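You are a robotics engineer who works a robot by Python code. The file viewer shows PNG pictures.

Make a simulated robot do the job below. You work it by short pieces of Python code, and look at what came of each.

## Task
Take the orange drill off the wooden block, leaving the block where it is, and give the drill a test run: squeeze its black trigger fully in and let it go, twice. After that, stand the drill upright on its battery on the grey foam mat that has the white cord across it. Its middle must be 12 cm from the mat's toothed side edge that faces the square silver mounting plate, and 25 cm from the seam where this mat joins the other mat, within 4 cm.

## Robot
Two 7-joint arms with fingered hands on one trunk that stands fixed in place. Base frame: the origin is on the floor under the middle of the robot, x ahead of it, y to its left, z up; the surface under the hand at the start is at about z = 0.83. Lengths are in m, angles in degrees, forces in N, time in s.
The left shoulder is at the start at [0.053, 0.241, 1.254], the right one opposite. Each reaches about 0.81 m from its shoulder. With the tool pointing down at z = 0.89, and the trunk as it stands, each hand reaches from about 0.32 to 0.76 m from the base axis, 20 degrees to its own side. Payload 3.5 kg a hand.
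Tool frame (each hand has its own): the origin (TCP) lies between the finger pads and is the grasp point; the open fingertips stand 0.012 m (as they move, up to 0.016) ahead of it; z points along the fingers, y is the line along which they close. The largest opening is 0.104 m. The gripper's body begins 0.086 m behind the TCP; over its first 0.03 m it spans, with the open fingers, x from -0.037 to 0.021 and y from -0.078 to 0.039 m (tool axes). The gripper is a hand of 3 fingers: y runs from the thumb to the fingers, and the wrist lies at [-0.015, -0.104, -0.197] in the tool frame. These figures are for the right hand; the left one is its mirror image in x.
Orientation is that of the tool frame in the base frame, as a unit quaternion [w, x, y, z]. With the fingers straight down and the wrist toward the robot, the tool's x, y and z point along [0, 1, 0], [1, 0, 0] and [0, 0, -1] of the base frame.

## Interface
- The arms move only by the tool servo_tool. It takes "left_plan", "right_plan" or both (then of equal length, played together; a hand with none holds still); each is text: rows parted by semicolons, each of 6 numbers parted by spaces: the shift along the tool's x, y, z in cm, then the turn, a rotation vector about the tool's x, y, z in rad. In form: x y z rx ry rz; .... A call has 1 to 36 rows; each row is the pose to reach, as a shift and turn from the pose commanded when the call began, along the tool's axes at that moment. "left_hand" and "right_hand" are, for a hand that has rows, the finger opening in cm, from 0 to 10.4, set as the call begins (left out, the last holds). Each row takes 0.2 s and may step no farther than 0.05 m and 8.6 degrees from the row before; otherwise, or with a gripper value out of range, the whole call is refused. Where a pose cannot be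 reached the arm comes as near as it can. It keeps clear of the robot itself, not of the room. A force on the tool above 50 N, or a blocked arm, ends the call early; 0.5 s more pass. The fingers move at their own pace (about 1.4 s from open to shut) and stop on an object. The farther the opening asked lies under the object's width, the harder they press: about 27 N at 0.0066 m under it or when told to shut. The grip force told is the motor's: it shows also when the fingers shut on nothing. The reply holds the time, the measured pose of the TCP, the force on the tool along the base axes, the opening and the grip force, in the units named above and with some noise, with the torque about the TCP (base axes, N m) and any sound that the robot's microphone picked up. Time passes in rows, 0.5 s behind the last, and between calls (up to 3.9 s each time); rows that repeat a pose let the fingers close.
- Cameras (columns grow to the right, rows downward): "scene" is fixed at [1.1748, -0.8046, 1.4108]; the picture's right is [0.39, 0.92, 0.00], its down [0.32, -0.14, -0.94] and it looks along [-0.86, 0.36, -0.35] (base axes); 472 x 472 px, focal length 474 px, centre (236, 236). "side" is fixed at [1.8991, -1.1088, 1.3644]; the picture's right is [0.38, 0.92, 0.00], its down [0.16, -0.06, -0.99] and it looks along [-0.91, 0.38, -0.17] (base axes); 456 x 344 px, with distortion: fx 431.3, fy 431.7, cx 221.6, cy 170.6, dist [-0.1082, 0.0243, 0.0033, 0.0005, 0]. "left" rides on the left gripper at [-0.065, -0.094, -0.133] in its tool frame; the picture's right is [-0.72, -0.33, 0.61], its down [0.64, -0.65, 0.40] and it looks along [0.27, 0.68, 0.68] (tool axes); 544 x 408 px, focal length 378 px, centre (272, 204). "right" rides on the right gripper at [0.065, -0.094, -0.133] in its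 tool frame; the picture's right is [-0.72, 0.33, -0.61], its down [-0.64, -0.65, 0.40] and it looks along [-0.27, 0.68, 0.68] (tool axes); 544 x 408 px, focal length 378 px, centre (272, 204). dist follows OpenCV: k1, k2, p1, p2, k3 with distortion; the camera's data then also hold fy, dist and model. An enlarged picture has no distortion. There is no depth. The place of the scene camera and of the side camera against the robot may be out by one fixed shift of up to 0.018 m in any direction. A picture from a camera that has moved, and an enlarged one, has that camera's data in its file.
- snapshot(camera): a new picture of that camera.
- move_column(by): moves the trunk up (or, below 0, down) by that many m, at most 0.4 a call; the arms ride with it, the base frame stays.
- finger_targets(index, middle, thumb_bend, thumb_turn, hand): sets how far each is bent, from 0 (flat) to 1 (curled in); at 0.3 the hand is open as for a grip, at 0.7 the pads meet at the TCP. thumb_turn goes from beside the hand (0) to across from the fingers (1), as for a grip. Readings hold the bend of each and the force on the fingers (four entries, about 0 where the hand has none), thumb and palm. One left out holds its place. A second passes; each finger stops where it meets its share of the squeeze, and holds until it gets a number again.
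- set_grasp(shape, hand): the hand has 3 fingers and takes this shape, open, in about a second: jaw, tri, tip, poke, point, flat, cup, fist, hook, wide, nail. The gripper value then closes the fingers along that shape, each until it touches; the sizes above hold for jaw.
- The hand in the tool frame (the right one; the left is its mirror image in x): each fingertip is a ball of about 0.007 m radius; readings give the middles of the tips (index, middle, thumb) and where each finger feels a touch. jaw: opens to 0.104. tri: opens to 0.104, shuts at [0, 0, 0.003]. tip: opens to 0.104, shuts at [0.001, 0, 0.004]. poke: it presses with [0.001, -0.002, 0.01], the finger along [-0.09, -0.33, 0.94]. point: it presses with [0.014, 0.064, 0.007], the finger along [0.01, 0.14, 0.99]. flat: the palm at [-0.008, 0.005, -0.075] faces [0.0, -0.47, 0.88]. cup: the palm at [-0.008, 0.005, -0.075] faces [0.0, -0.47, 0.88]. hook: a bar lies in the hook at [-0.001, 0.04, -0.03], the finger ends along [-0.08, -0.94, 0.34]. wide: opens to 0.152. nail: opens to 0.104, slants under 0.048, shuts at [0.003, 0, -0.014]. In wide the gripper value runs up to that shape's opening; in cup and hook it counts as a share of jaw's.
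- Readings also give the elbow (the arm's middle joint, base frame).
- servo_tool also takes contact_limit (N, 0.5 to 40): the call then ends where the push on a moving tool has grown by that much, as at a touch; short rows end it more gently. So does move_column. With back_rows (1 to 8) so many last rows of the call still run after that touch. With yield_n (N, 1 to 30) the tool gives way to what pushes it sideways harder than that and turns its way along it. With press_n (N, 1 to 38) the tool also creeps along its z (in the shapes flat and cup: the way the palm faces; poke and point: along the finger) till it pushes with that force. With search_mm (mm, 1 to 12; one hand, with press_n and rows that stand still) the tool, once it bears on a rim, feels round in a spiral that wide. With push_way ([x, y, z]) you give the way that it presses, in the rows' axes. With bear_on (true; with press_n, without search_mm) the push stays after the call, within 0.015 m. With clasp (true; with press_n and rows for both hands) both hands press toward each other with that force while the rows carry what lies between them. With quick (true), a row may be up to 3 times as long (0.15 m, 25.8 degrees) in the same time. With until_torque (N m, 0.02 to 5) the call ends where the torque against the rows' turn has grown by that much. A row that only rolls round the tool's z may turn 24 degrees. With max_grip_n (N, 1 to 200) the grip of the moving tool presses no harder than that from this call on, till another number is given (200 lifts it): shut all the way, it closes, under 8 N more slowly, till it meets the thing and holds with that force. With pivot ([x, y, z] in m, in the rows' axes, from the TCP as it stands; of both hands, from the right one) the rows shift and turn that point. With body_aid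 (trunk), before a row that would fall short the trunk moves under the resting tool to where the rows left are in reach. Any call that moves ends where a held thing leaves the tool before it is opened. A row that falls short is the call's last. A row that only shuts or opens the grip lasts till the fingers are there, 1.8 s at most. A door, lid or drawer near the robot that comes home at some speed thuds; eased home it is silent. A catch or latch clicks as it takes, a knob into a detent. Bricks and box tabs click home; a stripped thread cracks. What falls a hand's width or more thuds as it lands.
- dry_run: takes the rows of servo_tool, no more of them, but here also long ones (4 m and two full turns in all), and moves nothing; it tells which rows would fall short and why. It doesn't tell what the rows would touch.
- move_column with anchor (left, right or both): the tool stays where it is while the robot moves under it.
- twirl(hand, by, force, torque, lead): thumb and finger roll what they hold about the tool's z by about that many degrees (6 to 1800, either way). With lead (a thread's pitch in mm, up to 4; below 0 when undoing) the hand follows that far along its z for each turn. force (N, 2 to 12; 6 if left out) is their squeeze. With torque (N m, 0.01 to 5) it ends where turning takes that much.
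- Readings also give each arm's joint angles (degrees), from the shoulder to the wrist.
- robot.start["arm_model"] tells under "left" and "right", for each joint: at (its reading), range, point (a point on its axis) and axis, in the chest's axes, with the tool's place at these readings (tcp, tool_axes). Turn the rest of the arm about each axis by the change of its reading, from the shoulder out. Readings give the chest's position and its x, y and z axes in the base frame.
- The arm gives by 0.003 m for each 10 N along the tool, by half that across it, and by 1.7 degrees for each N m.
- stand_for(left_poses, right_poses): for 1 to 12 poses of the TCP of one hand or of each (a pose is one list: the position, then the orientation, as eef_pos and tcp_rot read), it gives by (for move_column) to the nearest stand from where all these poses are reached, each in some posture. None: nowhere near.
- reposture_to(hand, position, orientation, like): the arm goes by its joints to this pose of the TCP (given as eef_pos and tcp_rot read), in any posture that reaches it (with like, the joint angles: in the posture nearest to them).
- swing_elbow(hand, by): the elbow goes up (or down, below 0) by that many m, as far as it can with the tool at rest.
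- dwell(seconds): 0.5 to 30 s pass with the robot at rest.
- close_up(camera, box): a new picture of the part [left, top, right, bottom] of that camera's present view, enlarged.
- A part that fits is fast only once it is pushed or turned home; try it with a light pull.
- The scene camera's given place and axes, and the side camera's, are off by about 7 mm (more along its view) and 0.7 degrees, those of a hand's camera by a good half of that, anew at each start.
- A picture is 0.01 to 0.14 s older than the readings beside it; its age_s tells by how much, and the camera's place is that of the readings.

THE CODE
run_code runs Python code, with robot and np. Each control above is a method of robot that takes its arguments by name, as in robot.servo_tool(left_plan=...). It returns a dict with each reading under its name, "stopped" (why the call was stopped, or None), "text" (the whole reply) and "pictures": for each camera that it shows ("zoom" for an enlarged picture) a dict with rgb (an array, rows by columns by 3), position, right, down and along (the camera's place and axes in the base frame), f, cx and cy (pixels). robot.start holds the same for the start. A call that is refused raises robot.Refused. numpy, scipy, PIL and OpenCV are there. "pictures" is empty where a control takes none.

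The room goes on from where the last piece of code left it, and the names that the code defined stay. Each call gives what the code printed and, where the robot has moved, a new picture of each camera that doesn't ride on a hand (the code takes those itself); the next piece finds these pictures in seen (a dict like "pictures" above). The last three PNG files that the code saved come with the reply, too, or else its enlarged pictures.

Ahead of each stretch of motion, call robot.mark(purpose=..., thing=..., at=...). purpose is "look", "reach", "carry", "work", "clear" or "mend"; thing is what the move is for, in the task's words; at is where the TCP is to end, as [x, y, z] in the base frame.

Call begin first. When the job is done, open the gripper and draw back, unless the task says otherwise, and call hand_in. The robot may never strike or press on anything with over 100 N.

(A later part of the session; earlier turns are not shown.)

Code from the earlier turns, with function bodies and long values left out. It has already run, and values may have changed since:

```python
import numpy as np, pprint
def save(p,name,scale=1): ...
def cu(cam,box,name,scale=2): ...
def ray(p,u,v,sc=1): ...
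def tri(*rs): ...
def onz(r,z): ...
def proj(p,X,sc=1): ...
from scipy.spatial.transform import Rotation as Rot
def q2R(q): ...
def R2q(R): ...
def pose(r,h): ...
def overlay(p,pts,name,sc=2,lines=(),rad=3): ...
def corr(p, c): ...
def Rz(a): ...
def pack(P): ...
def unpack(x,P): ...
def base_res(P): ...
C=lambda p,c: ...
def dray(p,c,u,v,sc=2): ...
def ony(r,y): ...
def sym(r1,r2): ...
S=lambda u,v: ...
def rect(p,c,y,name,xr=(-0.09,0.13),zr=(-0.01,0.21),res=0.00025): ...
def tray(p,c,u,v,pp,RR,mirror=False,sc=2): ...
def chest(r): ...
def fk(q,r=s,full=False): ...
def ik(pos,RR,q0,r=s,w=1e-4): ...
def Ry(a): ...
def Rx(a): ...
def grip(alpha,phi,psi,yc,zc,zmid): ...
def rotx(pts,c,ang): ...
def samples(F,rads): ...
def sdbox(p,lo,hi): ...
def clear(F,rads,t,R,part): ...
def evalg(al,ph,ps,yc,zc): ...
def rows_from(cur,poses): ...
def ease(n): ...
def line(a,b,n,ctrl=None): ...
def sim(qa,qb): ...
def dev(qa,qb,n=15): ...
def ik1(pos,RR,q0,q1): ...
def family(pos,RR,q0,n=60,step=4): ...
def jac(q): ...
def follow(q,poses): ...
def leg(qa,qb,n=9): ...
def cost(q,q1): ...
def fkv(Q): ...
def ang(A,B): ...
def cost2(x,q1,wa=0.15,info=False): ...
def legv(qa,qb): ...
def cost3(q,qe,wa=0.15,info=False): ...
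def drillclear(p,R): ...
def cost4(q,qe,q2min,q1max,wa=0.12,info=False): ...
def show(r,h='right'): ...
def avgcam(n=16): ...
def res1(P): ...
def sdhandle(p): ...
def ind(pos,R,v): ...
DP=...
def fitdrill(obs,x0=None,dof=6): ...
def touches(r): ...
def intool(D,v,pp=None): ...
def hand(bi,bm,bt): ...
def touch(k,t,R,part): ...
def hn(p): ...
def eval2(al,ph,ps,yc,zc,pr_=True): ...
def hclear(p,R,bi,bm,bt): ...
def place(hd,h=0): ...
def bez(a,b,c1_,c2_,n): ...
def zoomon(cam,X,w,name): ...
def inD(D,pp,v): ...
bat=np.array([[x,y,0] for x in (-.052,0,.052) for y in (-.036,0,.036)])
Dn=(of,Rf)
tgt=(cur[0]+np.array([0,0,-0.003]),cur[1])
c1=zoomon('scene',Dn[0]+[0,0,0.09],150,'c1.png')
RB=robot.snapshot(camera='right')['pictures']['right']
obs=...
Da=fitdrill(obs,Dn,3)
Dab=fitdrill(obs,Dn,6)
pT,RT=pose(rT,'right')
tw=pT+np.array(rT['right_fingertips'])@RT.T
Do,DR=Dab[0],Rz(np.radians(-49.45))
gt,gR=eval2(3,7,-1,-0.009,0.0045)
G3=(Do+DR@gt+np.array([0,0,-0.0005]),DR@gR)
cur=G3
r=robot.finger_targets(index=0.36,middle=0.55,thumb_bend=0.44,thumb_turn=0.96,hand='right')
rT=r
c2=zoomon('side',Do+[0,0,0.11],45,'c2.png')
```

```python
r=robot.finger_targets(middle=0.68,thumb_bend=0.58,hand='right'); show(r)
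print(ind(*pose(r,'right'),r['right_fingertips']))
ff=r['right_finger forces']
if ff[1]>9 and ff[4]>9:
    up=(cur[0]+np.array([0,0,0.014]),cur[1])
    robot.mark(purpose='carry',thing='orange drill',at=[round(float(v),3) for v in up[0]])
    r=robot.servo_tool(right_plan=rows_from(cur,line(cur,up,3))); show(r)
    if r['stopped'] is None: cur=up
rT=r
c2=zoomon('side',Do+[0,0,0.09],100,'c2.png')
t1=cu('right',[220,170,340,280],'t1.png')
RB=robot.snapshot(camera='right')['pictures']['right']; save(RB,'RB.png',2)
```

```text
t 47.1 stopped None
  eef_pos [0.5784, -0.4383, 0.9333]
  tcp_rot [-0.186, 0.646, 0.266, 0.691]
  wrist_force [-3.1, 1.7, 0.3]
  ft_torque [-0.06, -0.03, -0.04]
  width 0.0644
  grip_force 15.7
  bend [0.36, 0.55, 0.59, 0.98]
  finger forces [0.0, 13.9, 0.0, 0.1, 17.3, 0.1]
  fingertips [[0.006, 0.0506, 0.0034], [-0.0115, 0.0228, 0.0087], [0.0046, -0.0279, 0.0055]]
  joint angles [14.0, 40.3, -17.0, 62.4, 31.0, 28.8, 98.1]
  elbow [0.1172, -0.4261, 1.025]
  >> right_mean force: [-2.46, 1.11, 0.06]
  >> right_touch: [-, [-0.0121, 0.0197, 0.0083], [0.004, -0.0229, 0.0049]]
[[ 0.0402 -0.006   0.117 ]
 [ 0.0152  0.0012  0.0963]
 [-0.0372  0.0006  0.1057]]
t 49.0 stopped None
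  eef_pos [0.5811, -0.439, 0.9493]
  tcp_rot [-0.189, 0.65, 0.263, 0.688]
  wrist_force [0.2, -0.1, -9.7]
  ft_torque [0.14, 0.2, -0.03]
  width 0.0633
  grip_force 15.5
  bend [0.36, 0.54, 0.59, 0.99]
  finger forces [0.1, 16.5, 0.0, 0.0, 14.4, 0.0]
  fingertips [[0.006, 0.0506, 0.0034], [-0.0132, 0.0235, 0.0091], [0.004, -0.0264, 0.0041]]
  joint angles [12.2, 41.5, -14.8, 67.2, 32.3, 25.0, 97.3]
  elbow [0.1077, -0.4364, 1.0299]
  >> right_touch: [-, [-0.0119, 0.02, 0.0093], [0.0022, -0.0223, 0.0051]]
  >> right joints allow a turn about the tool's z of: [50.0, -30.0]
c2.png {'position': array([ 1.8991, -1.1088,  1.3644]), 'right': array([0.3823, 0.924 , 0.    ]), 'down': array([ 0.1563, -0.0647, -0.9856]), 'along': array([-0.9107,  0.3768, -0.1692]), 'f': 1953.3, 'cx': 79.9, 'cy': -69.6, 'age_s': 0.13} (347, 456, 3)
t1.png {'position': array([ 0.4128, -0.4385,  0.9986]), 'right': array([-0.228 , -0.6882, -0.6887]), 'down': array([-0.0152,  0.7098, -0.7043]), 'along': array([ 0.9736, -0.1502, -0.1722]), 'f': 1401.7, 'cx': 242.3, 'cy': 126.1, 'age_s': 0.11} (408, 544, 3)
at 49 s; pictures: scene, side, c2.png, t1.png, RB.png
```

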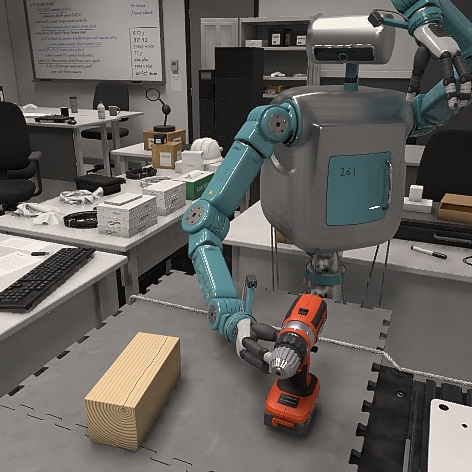

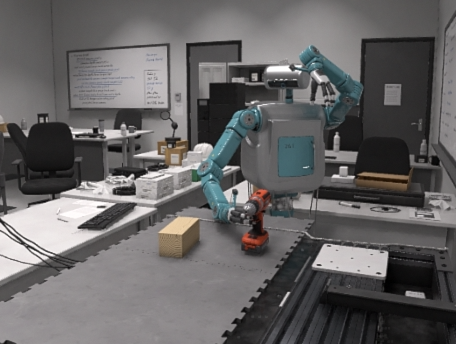

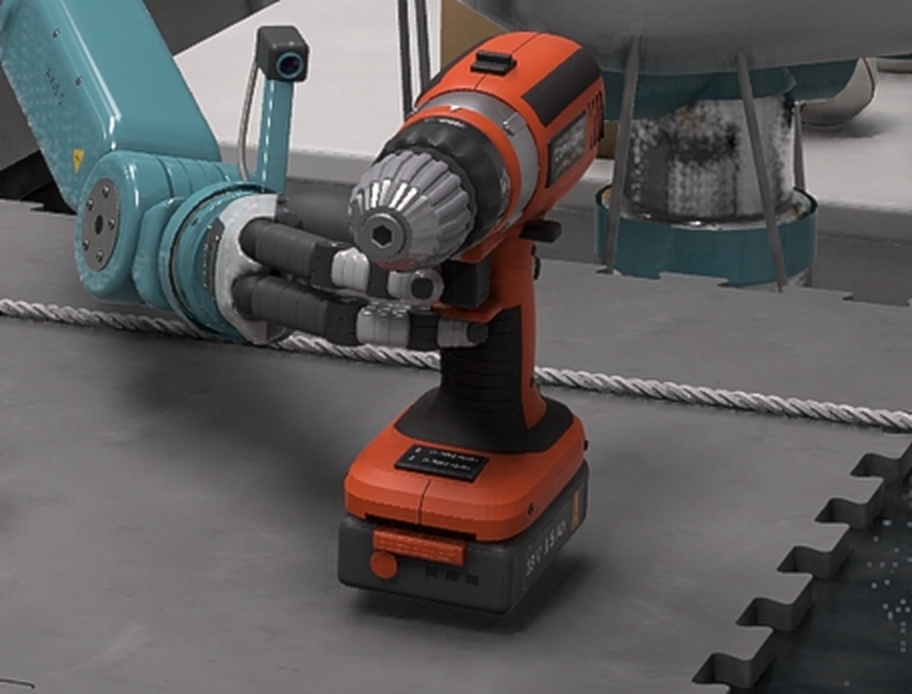

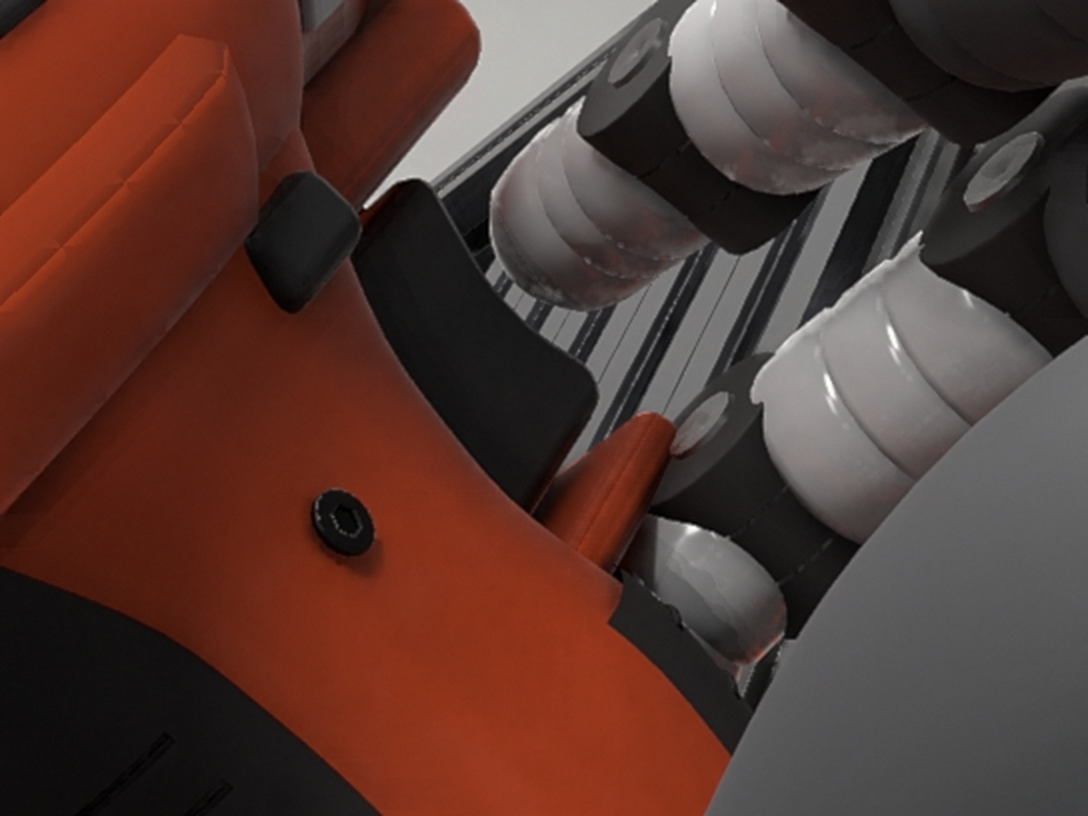

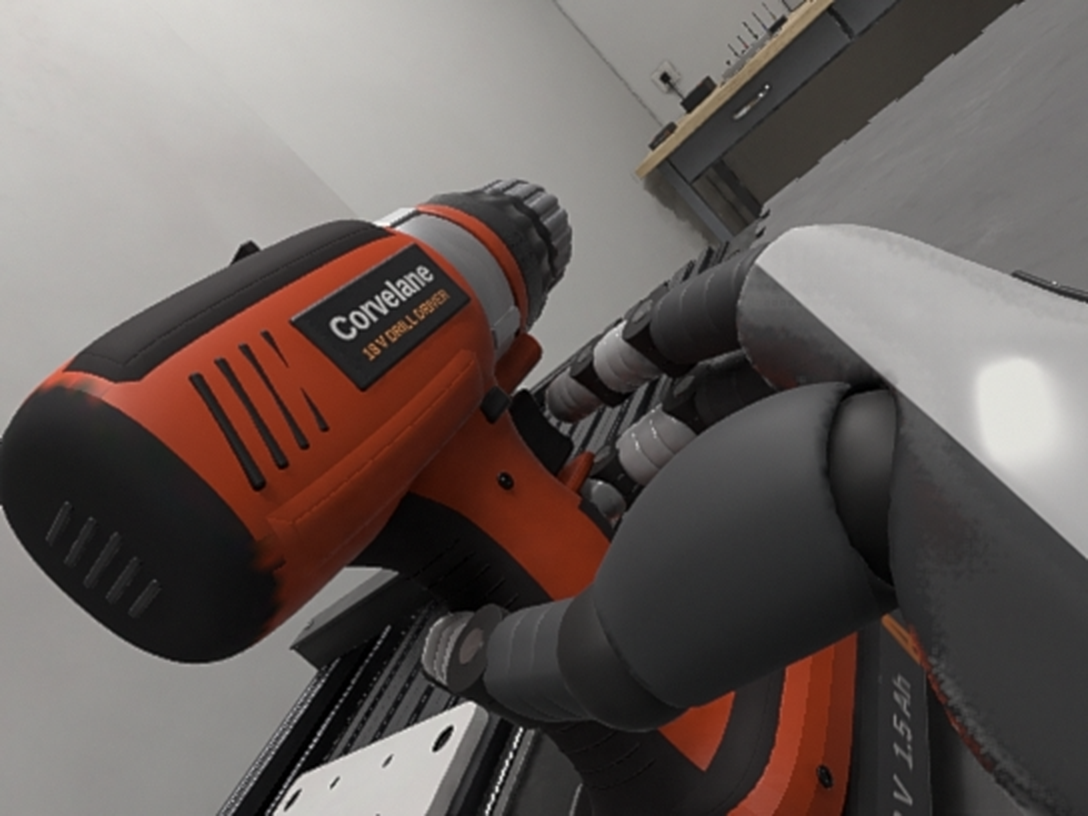

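```python
obs=[(c2,'side','s1',(529,259),3),(c2,'side','bf',(531,510),1.5),(c2,'side','br',(586,445),2),(c2,'side','chuck',(381,235),2),(RB,'right','s1R',(505,481),4),(RB,'right','brR',(825,776),4)]
Db=fitdrill(obs,(Do+[0,0,0.012],DR),6)
print('tips',inD(Db,pose(rT,'right'),rT['right_fingertips'])); print('battery z',(Db[0]+bat@Db[1].T)[:,2]-0.829)
r=robot.finger_targets(thumb_bend=0.645,hand='right'); show(r); rT=r
c2=zoomon('side',Do+[0,0,0.09],100,'c2.png')
t1=cu('right',[220,170,340,280],'t1.png')
RB=robot.snapshot(camera='right')['pictures']['right']; save(RB,'RB.png',2)
```

```text
res [ 2.3 -2.6 -0.5  0.3  0.8  0.6  0.1  0.1  1.2 -1.3  0.8  0.4] sd [0.0011 0.0006 0.0004 0.0052 0.0075 0.0063]
origin [ 0.59   -0.4455  0.841 ] ypr [-45.93   3.25  -2.96]
tips [[ 0.0318 -0.0107  0.1218]
 [ 0.0093 -0.0006  0.0988]
 [-0.043  -0.0002  0.1071]]
battery z [0.0168 0.015  0.0131 0.0139 0.012  0.0102 0.0109 0.0091 0.0072]
t 49.9 stopped None
  eef_pos [0.5811, -0.439, 0.9493]
  tcp_rot [-0.188, 0.649, 0.263, 0.688]
  wrist_force [0.1, 0.3, -9.7]
  ft_torque [0.12, 0.16, 0.02]
  width 0.0637
  grip_force 15.2
  bend [0.36, 0.55, 0.61, 0.97]
  finger forces [0.2, 17.3, 0.1, 0.0, 12.7, 0.0]
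  fingertips [[0.006, 0.0506, 0.0034], [-0.0128, 0.0225, 0.0094], [0.0077, -0.0266, 0.0048]]
  joint angles [12.3, 41.5, -14.9, 67.2, 32.3, 25.1, 97.3]
  elbow [0.1077, -0.4364, 1.0299]
  >> right_mean force: [-0.27, 0.24, -8.84]
  >> right_touch: [-, [-0.0118, 0.0218, 0.0078], [0.0048, -0.0218, 0.0048]]
c2.png {'position': array([ 1.8991, -1.1088,  1.3644]), 'right': array([0.3823, 0.924 , 0.    ]), 'down': array([ 0.1563, -0.0647, -0.9856]), 'along': array([-0.9107,  0.3768, -0.1692]), 'f': 1953.3, 'cx': 79.9, 'cy': -69.6, 'age_s': 0.132} (347, 456, 3)
t1.png {'position': array([ 0.4128, -0.4385,  0.9986]), 'right': array([-0.2276, -0.6885, -0.6885]), 'down': array([-0.0149,  0.7095, -0.7045]), 'along': array([ 0.9737, -0.1502, -0.1717]), 'f': 1401.7, 'cx': 242.3, 'cy': 126.1, 'age_s': 0.113} (408, 544, 3)
at 50 s; pictures: scene, side, c2.png, t1.png, RB.png
```

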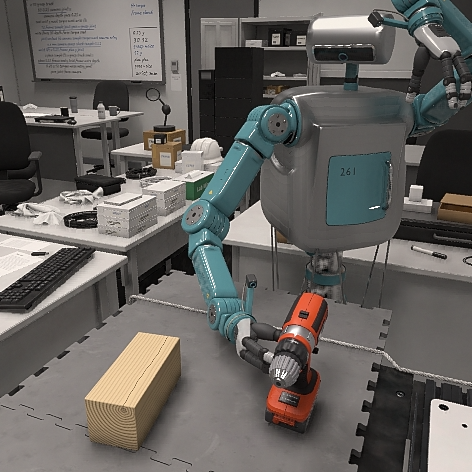

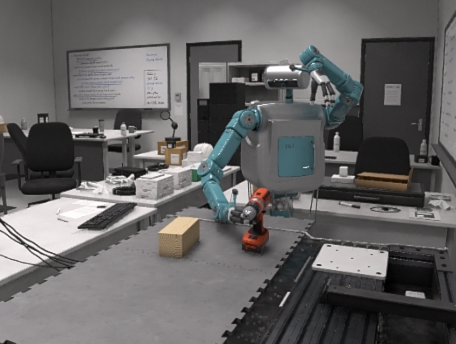

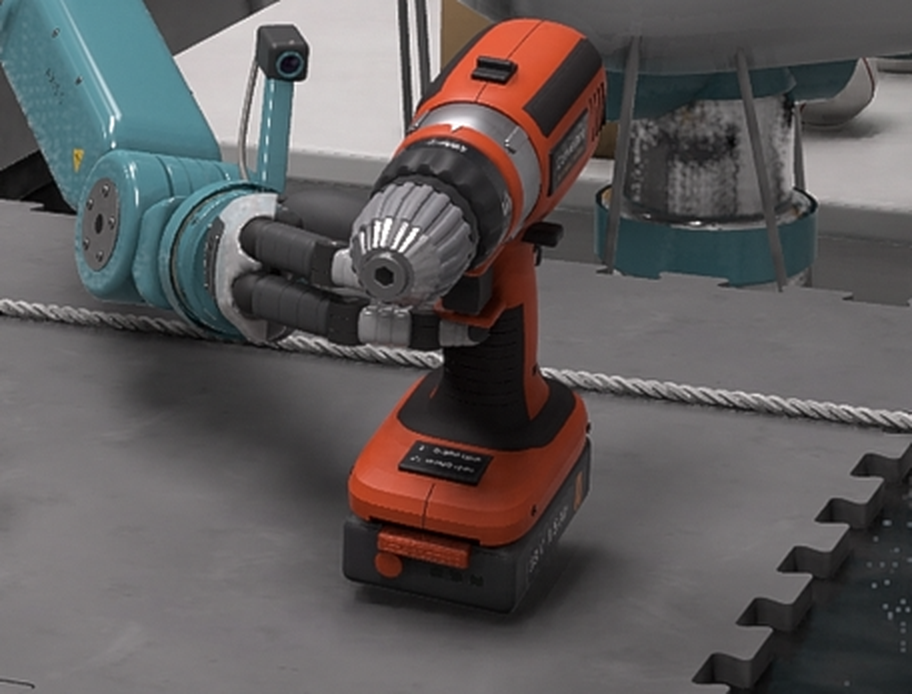

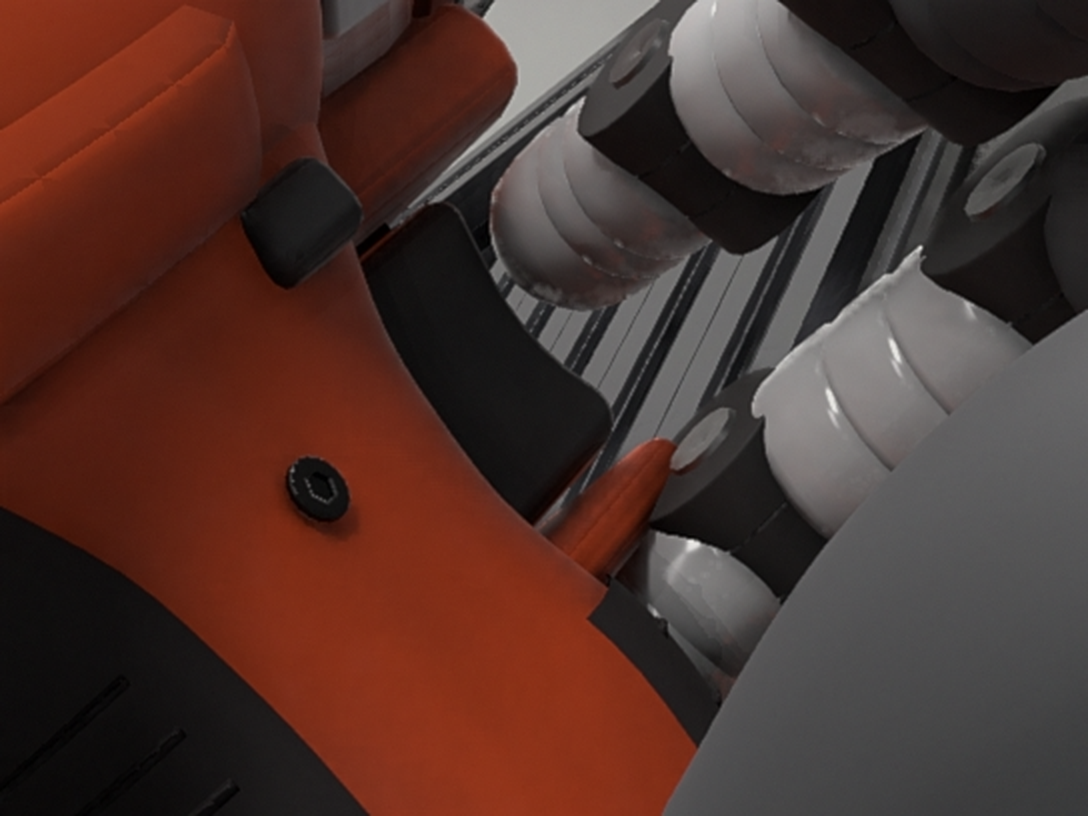

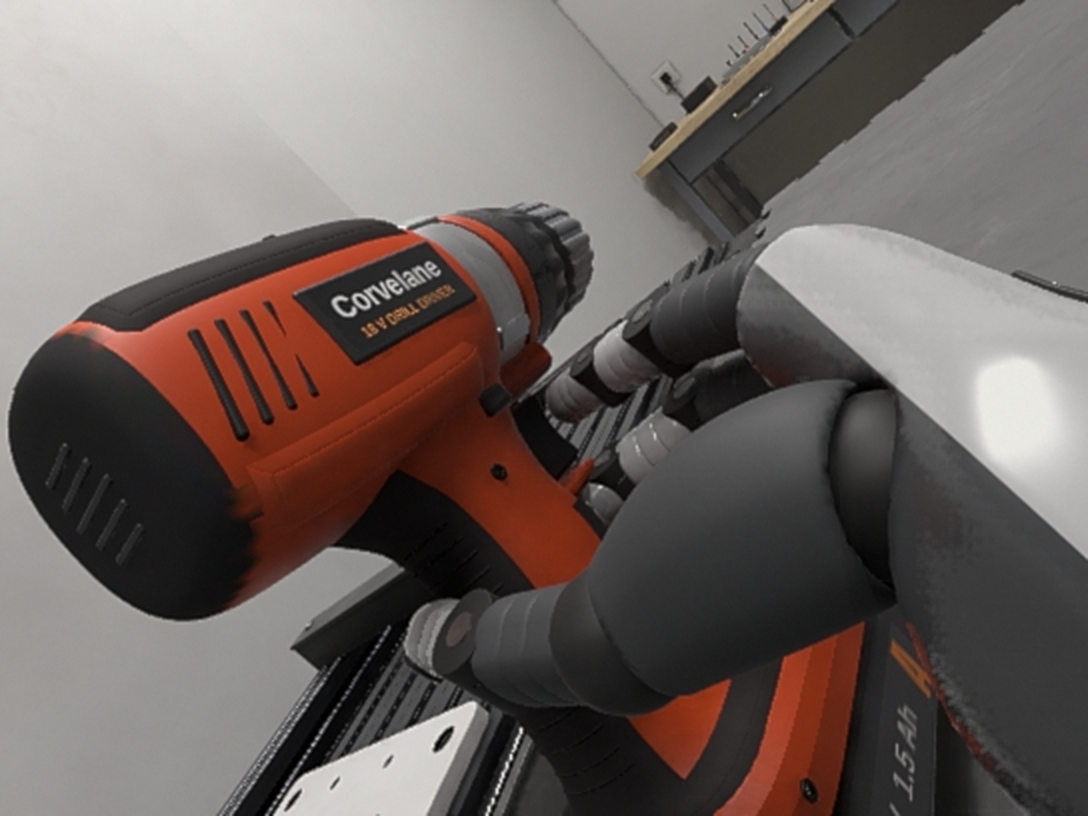

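```python
up=(cur[0]+np.array([0,0,0.015]),cur[1])
robot.mark(purpose='work',thing='black trigger',at=[round(float(v),3) for v in up[0]])
r=robot.servo_tool(right_plan=rows_from(cur,line(cur,up,3))); print(r['stopped'],r['right_finger forces'],r['right_fingertips'],r['right_wrist_force'])
if r['stopped'] is None: cur=up
r=robot.finger_targets(index=0.64,hand='right'); show(r)
t0=cu('right',[220,170,340,280],'t0.png')
r=robot.dwell(seconds=1.0); show(r); rT=r
t1=cu('right',[220,170,340,280],'t1.png')
c2=zoomon('side',Do+[0,0,0.11],100,'c2.png')
```

```text
None [0.3, 14.8, 0.1, 0.0, 12.7, 0.0] [[0.006, 0.0506, 0.0034], [-0.0128, 0.0225, 0.0094], [0.0064, -0.0268, 0.0052]] [0.5, -0.2, -8.9]
t 52.0 stopped None
  eef_pos [0.581, -0.4395, 0.962]
  tcp_rot [-0.188, 0.649, 0.264, 0.689]
  wrist_force [0.1, -0.3, -8.6]
  ft_torque [0.07, 0.12, -0.01]
  width 0.053
  grip_force 16.4
  bend [0.47, 0.57, 0.6, 0.99]
  finger forces [7.7, 9.6, 0.0, 0.0, 15.7, 0.0]
  fingertips [[0.0104, 0.0357, 0.0046], [-0.0123, 0.0204, 0.0087], [0.0042, -0.0326, 0.0055]]
  joint angles [11.0, 42.3, -12.9, 70.8, 33.2, 22.3, 96.5]
  elbow [0.1008, -0.4395, 1.0322]
  >> right_mean force: [-0.09, -0.08, -8.99]
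  >> right_touch: [[0.0107, 0.0316, 0.007], [-0.0117, 0.0159, 0.009], [0.002, -0.0262, 0.006]]
  >> heard: click
t0.png {'position': array([ 0.4141, -0.4394,  1.0128]), 'right': array([-0.2278, -0.6889, -0.6881]), 'down': array([-0.016 ,  0.7093, -0.7048]), 'along': array([ 0.9736, -0.1495, -0.1726]), 'f': 1401.7, 'cx': 242.3, 'cy': 126.1, 'age_s': 0.11} (408, 544, 3)
t 53.6 stopped None
  eef_pos [0.581, -0.4394, 0.962]
  tcp_rot [-0.188, 0.649, 0.264, 0.689]
  wrist_force [0.3, 0.0, -9.3]
  ft_torque [0.04, 0.15, -0.01]
  width 0.0529
  grip_force 16.4
  bend [0.47, 0.57, 0.6, 0.99]
  finger forces [7.6, 9.9, 0.1, 0.1, 15.7, 0.0]
  fingertips [[0.0102, 0.0351, 0.0054], [-0.0133, 0.0201, 0.0074], [0.0042, -0.0326, 0.0055]]
  joint angles [11.0, 42.3, -12.9, 70.8, 33.2, 22.3, 96.5]
  elbow [0.1008, -0.4395, 1.0322]
  >> right_mean force: [-0.21, -0.12, -8.75]
  >> right_touch: [[0.0115, 0.0314, 0.0073], [-0.0114, 0.0156, 0.0082], [0.0025, -0.027, 0.0066]]
t1.png {'position': array([ 0.4141, -0.4394,  1.0128]), 'right': array([-0.2279, -0.6889, -0.6882]), 'down': array([-0.0161,  0.7094, -0.7047]), 'along': array([ 0.9736, -0.1495, -0.1727]), 'f': 1401.7, 'cx': 242.3, 'cy': 126.1, 'age_s': 0.118} (408, 544, 3)
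c2.png {'position': array([ 1.8991, -1.1088,  1.3644]), 'right': array([0.3823, 0.924 , 0.    ]), 'down': array([ 0.1563, -0.0647, -0.9856]), 'along': array([-0.9107,  0.3768, -0.1692]), 'f': 1954.9, 'cx': 80.0, 'cy': -46.9, 'age_s': 0.12} (347, 456, 3)
at 54 s; pictures: scene, side, t0.png, t1.png, c2.png
```

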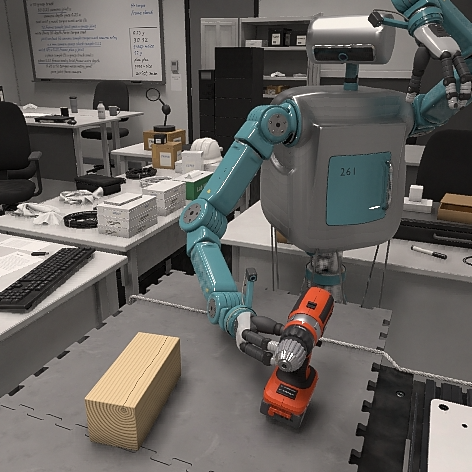

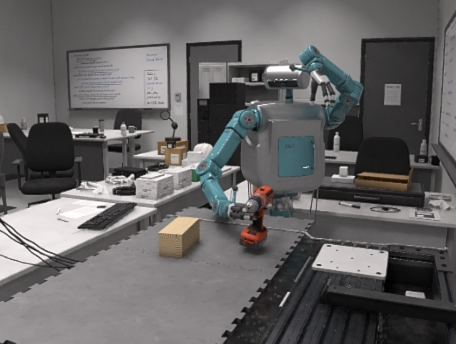

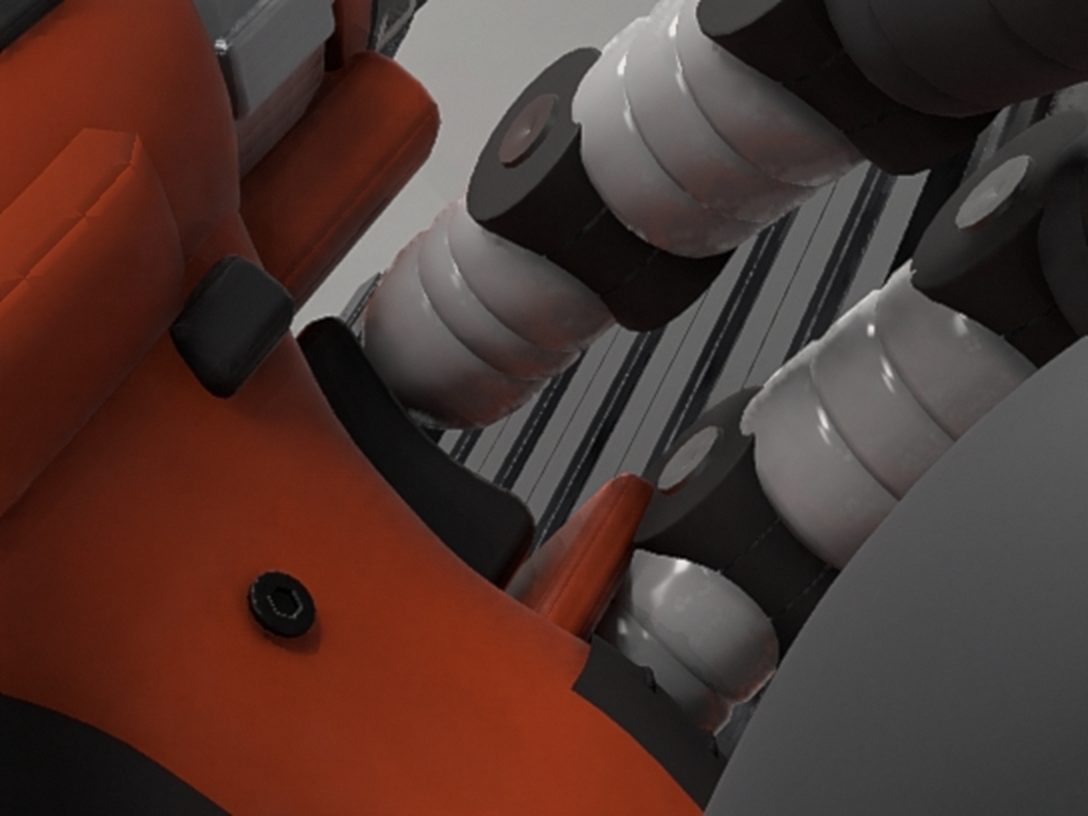

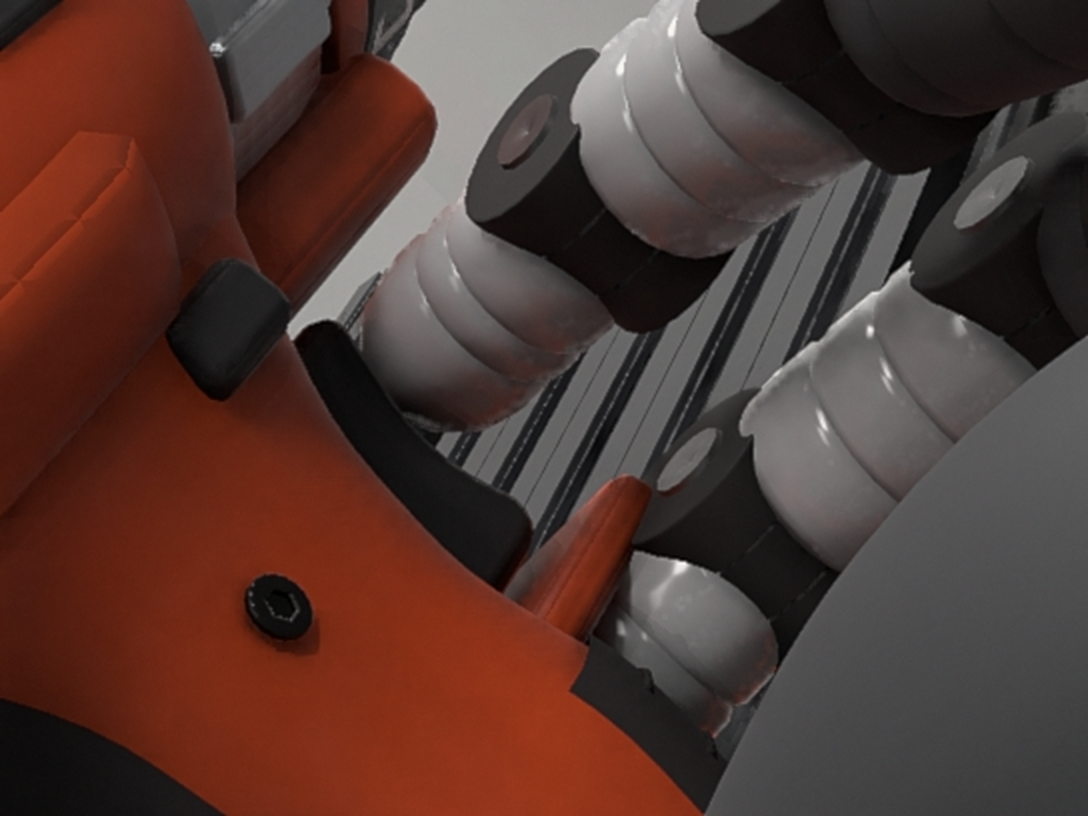

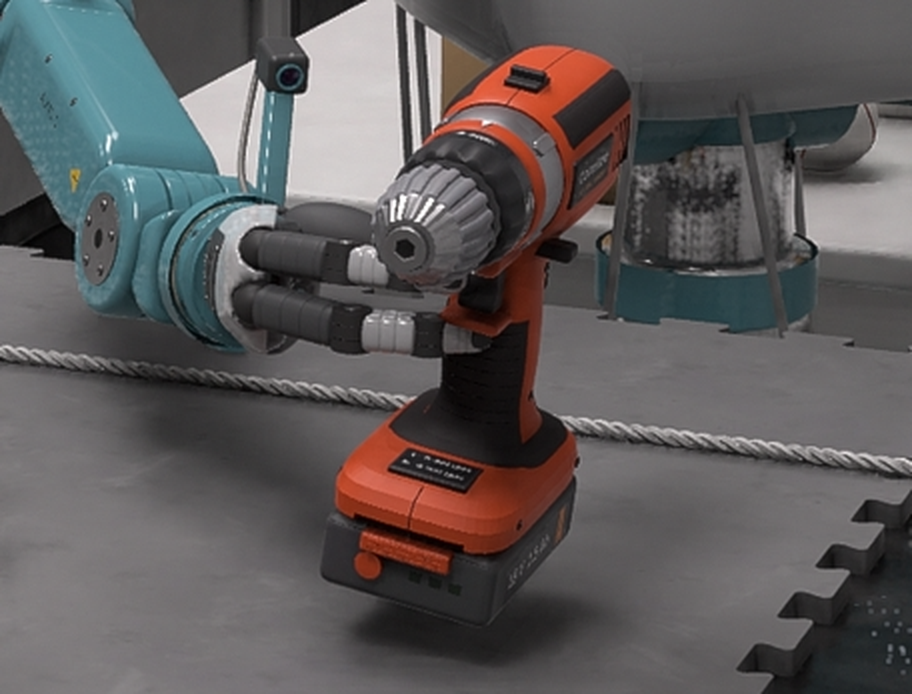

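```python
RB=robot.snapshot(camera='right')['pictures']['right']; save(RB,'RB.png',2)
c3=zoomon('side',Do+[0,0,0.135],40,'c3.png')
c1=zoomon('scene',Do+[0,0,0.11],150,'c1.png')
```

```text
c3.png {'position': array([ 1.8991, -1.1088,  1.3644]), 'right': array([0.3823, 0.924 , 0.    ]), 'down': array([ 0.1563, -0.0647, -0.9856]), 'along': array([-0.9107,  0.3768, -0.1692]), 'f': 4904.6, 'cx': -141.1, 'cy': -297.7, 'age_s': 0.129} (347, 456, 3)
c1.png {'position': array([ 1.1748, -0.8046,  1.4108]), 'right': array([0.3889, 0.9213, 0.    ]), 'down': array([ 0.3245, -0.137 , -0.9359]), 'along': array([-0.8623,  0.3639, -0.3522]), 'f': 1491.1, 'cx': 37.8, 'cy': -138.5, 'age_s': 0.121} (472, 472, 3)
at 58 s; pictures: RB.png, c3.png, c1.png
```

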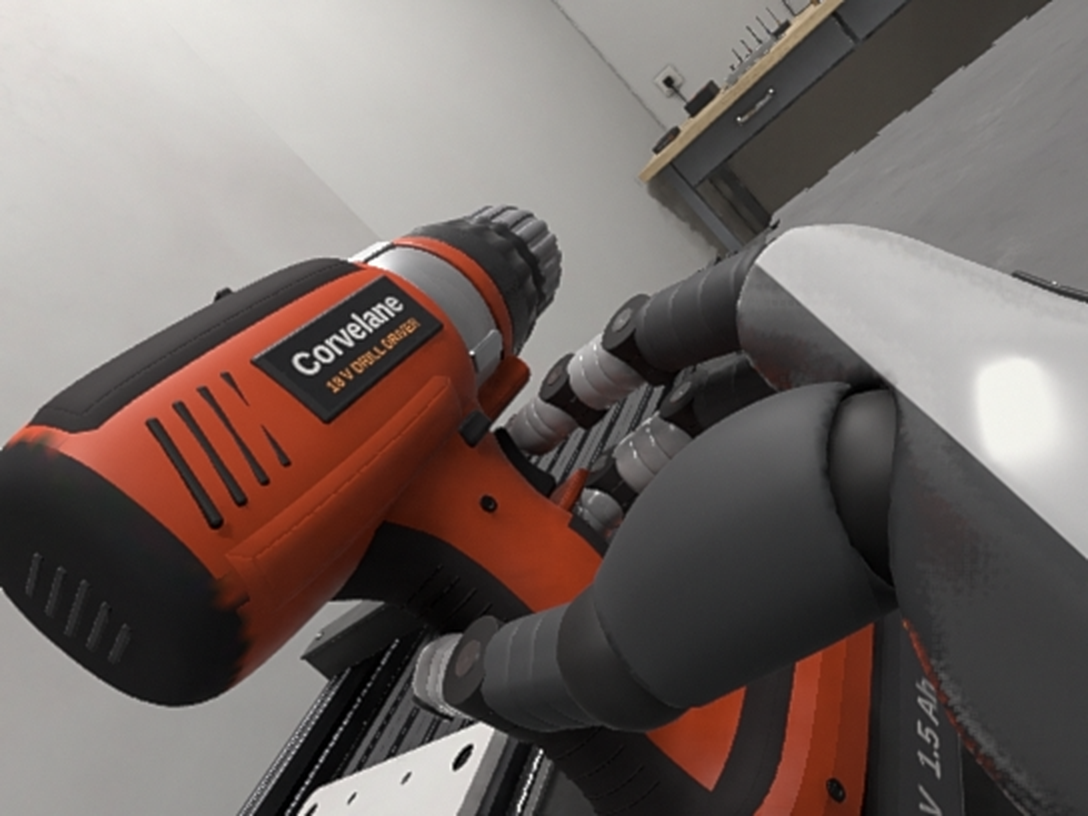

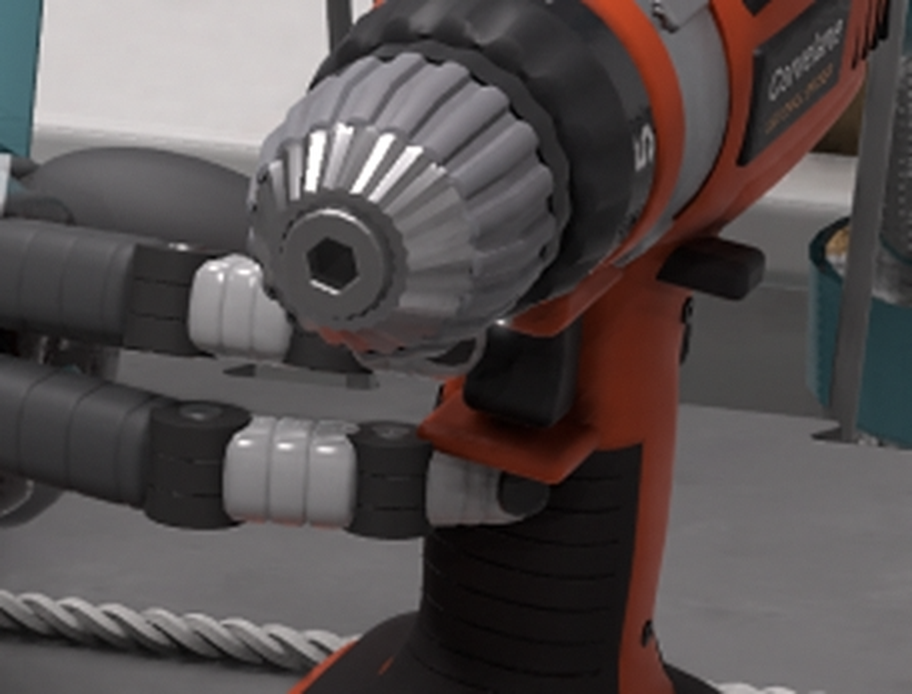

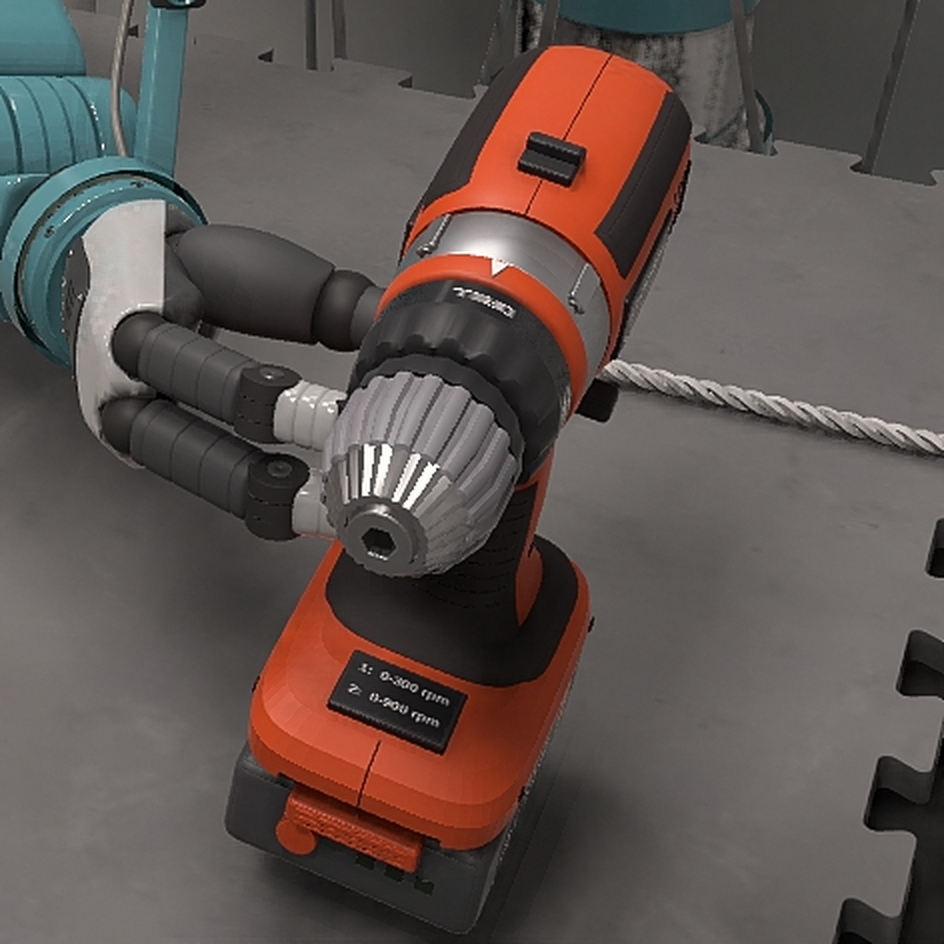

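```python
import inspect
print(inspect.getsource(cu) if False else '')
a=cu('right',[220,170,340,280],'trg_in.png')
print(rT['text'])
```

```text
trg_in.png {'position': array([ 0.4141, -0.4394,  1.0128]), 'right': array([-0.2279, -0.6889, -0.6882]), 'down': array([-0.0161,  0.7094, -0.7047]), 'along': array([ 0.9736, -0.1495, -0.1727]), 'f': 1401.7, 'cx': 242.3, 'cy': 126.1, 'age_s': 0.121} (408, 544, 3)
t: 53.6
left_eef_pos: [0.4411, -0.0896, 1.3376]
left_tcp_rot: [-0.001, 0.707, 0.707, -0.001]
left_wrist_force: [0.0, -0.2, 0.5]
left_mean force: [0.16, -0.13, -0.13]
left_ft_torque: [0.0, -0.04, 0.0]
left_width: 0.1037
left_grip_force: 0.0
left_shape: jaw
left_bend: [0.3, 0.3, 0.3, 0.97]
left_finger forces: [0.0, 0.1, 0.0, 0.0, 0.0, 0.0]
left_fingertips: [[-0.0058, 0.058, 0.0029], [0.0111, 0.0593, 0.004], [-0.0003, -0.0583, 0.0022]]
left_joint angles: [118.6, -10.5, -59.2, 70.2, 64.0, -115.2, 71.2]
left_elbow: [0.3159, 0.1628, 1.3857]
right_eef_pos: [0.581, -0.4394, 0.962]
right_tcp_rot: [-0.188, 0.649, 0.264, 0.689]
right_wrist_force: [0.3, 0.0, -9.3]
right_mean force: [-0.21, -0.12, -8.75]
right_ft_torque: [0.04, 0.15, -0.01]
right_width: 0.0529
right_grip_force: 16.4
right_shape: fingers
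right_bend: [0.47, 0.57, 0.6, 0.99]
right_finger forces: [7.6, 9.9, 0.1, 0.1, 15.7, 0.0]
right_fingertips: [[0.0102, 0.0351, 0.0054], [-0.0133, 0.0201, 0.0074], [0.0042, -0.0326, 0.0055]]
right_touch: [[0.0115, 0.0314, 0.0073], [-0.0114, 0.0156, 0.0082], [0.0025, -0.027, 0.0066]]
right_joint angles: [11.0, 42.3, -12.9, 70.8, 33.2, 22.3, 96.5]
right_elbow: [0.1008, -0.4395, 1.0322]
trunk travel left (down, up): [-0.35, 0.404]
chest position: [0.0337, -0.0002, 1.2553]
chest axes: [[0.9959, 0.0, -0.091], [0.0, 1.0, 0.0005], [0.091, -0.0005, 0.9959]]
at 60 s; pictures: trg_in.png
```

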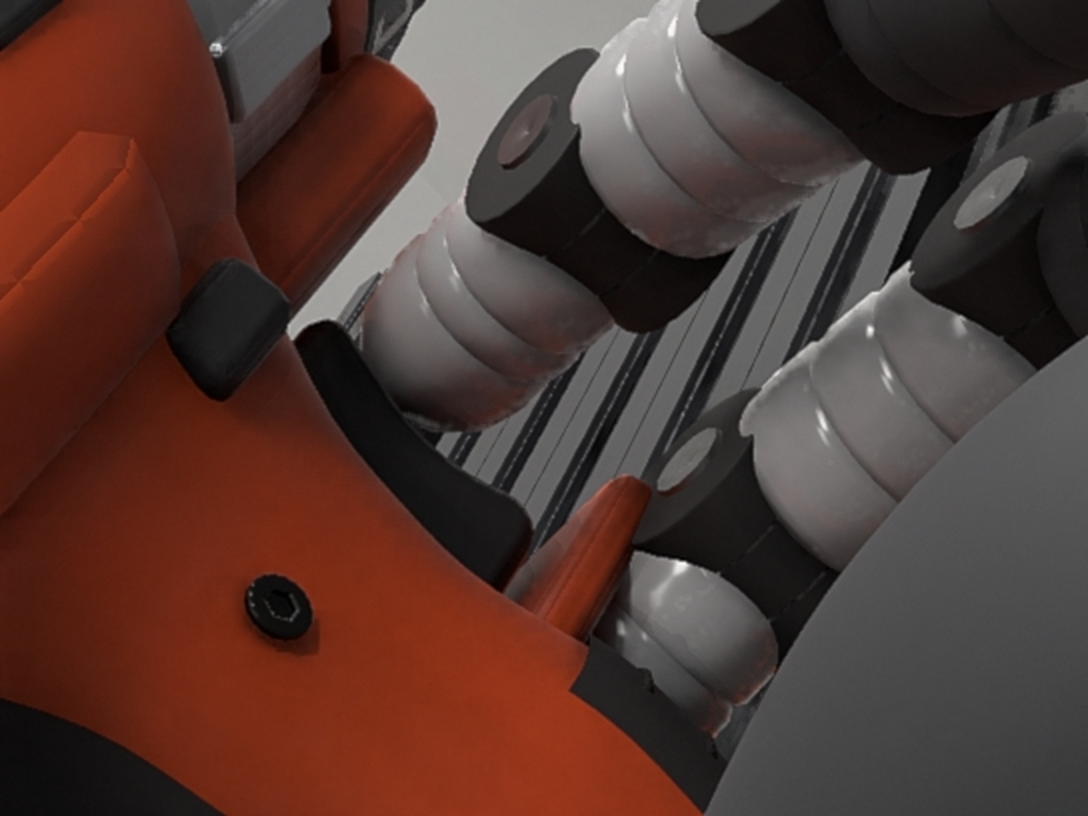

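```python
robot.mark(purpose='work',thing='black trigger',at=[float(x) for x in cur[0]])
in1=a
r=robot.finger_targets(index=0.68,hand='right'); rT=r
print(r['text'])
in1b=cu('right',[220,170,340,280],'trg_in_b.png')
```

```text
t: 60.6
left_eef_pos: [0.4412, -0.0896, 1.3376]
left_tcp_rot: [-0.001, 0.707, 0.707, -0.001]
left_wrist_force: [-1.2, -0.6, 0.2]
left_mean force: [0.08, -0.13, 0.04]
left_ft_torque: [0.01, 0.02, 0.01]
left_width: 0.1037
left_grip_force: 0.1
left_shape: jaw
left_bend: [0.3, 0.3, 0.3, 0.97]
left_finger forces: [0.0, 0.0, 0.0, 0.0, 0.0, 0.0]
left_fingertips: [[-0.0058, 0.058, 0.0029], [0.0111, 0.0593, 0.004], [-0.0003, -0.0583, 0.0022]]
left_joint angles: [118.6, -10.5, -59.2, 70.2, 64.0, -115.2, 71.2]
left_elbow: [0.3159, 0.1628, 1.3857]
right_eef_pos: [0.581, -0.4394, 0.9618]
right_tcp_rot: [-0.188, 0.649, 0.264, 0.688]
right_wrist_force: [-0.7, 0.2, -9.5]
right_mean force: [-0.29, -0.07, -9.03]
right_ft_torque: [0.06, 0.14, 0.03]
right_width: 0.0412
right_grip_force: 20.7
right_shape: fingers
right_bend: [0.53, 0.56, 0.61, 0.97]
right_finger forces: [5.9, 22.5, 0.1, 0.1, 12.8, 0.0]
right_fingertips: [[0.0065, 0.0276, 0.0052], [-0.014, 0.0207, 0.01], [0.0061, -0.0295, 0.0047]]
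right_touch: [[0.0024, 0.0293, 0.0114], [-0.0113, 0.0189, 0.0117], [0.0039, -0.0238, 0.0062]]
right_joint angles: [11.0, 42.3, -12.9, 70.8, 33.2, 22.3, 96.5]
right_elbow: [0.1008, -0.4395, 1.0322]
trunk travel left (down, up): [-0.35, 0.404]
chest position: [0.0337, -0.0002, 1.2553]
chest axes: [[0.9959, 0.0, -0.091], [0.0, 1.0, 0.0005], [0.091, -0.0005, 0.9958]]
trg_in_b.png {'position': array([ 0.4142, -0.4393,  1.0127]), 'right': array([-0.2283, -0.689 , -0.6879]), 'down': array([-0.0167,  0.7093, -0.7048]), 'along': array([ 0.9735, -0.1494, -0.1734]), 'f': 1401.7, 'cx': 242.3, 'cy': 126.1, 'age_s': 0.113} (408, 544, 3)
at 61 s; pictures: scene, side, trg_in_b.png
```

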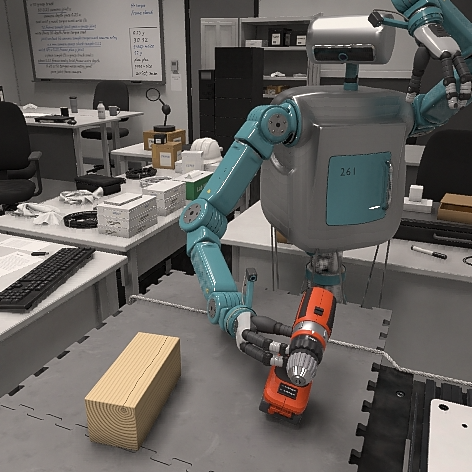

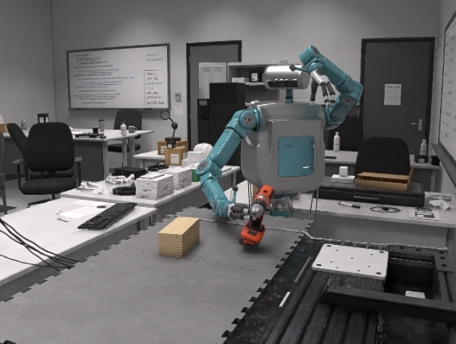

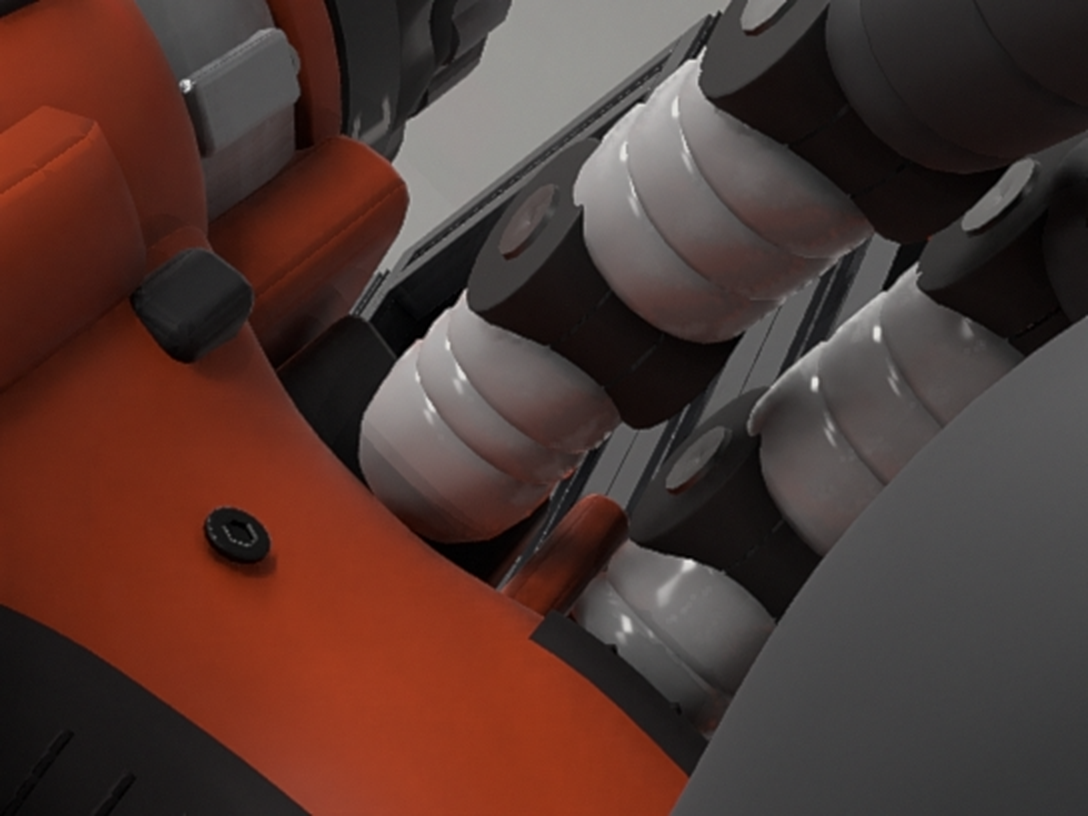

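```python
import inspect
print(DP)
X=np.array([0.59,-0.43,0.93])
c1=zoomon('scene',X,0.16,'c1.png') if False else None
```

```text
{'s1': array([-0.0167,  0.0167,  0.1225]), 's2': array([-0.0226,  0.0169,  0.0667]), 'bf': array([0.035 , 0.0359, 0.0393]), 'br': array([-0.035 ,  0.0359,  0.0393]), 'chuck': array([0.1113, 0.    , 0.1664]), 'trg': array([0.0239, 0.0063, 0.1106]), 'lip': array([0.0207, 0.0111, 0.1047]), 's1R': array([-0.0167, -0.0167,  0.1225]), 's2R': array([-0.0226, -0.0169,  0.0667]), 'bfR': array([ 0.035 , -0.0359,  0.0393]), 'brR': array([-0.035 , -0.0359,  0.0393]), 'trgR': array([ 0.0239, -0.0063,  0.1106]), 'lipR': array([ 0.0207, -0.0111,  0.1047])}
at 61 s; pictures: none, as the robot has not moved
```

```python
X=np.array([0.60,-0.44,0.935])
d1=zoomon('scene',X,160,'d1.png')
d2=zoomon('side',X,110,'d2.png')
RB=robot.snapshot(camera='right')['pictures']['right']; save(RB,'RB.png',2)
```

```text
d1.png {'position': array([ 1.1748, -0.8046,  1.4108]), 'right': array([0.3889, 0.9213, 0.    ]), 'down': array([ 0.3245, -0.137 , -0.9359]), 'along': array([-0.8623,  0.3639, -0.3522]), 'f': 1397.9, 'cx': 41.3, 'cy': -129.8, 'age_s': 0.12} (472, 472, 3)
d2.png {'position': array([ 1.8991, -1.1088,  1.3644]), 'right': array([0.3823, 0.924 , 0.    ]), 'down': array([ 0.1563, -0.0647, -0.9856]), 'along': array([-0.9107,  0.3768, -0.1692]), 'f': 1768.2, 'cx': 85.5, 'cy': -34.4, 'age_s': 0.1} (347, 456, 3)
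at 61 s; pictures: d1.png, d2.png, RB.png
```

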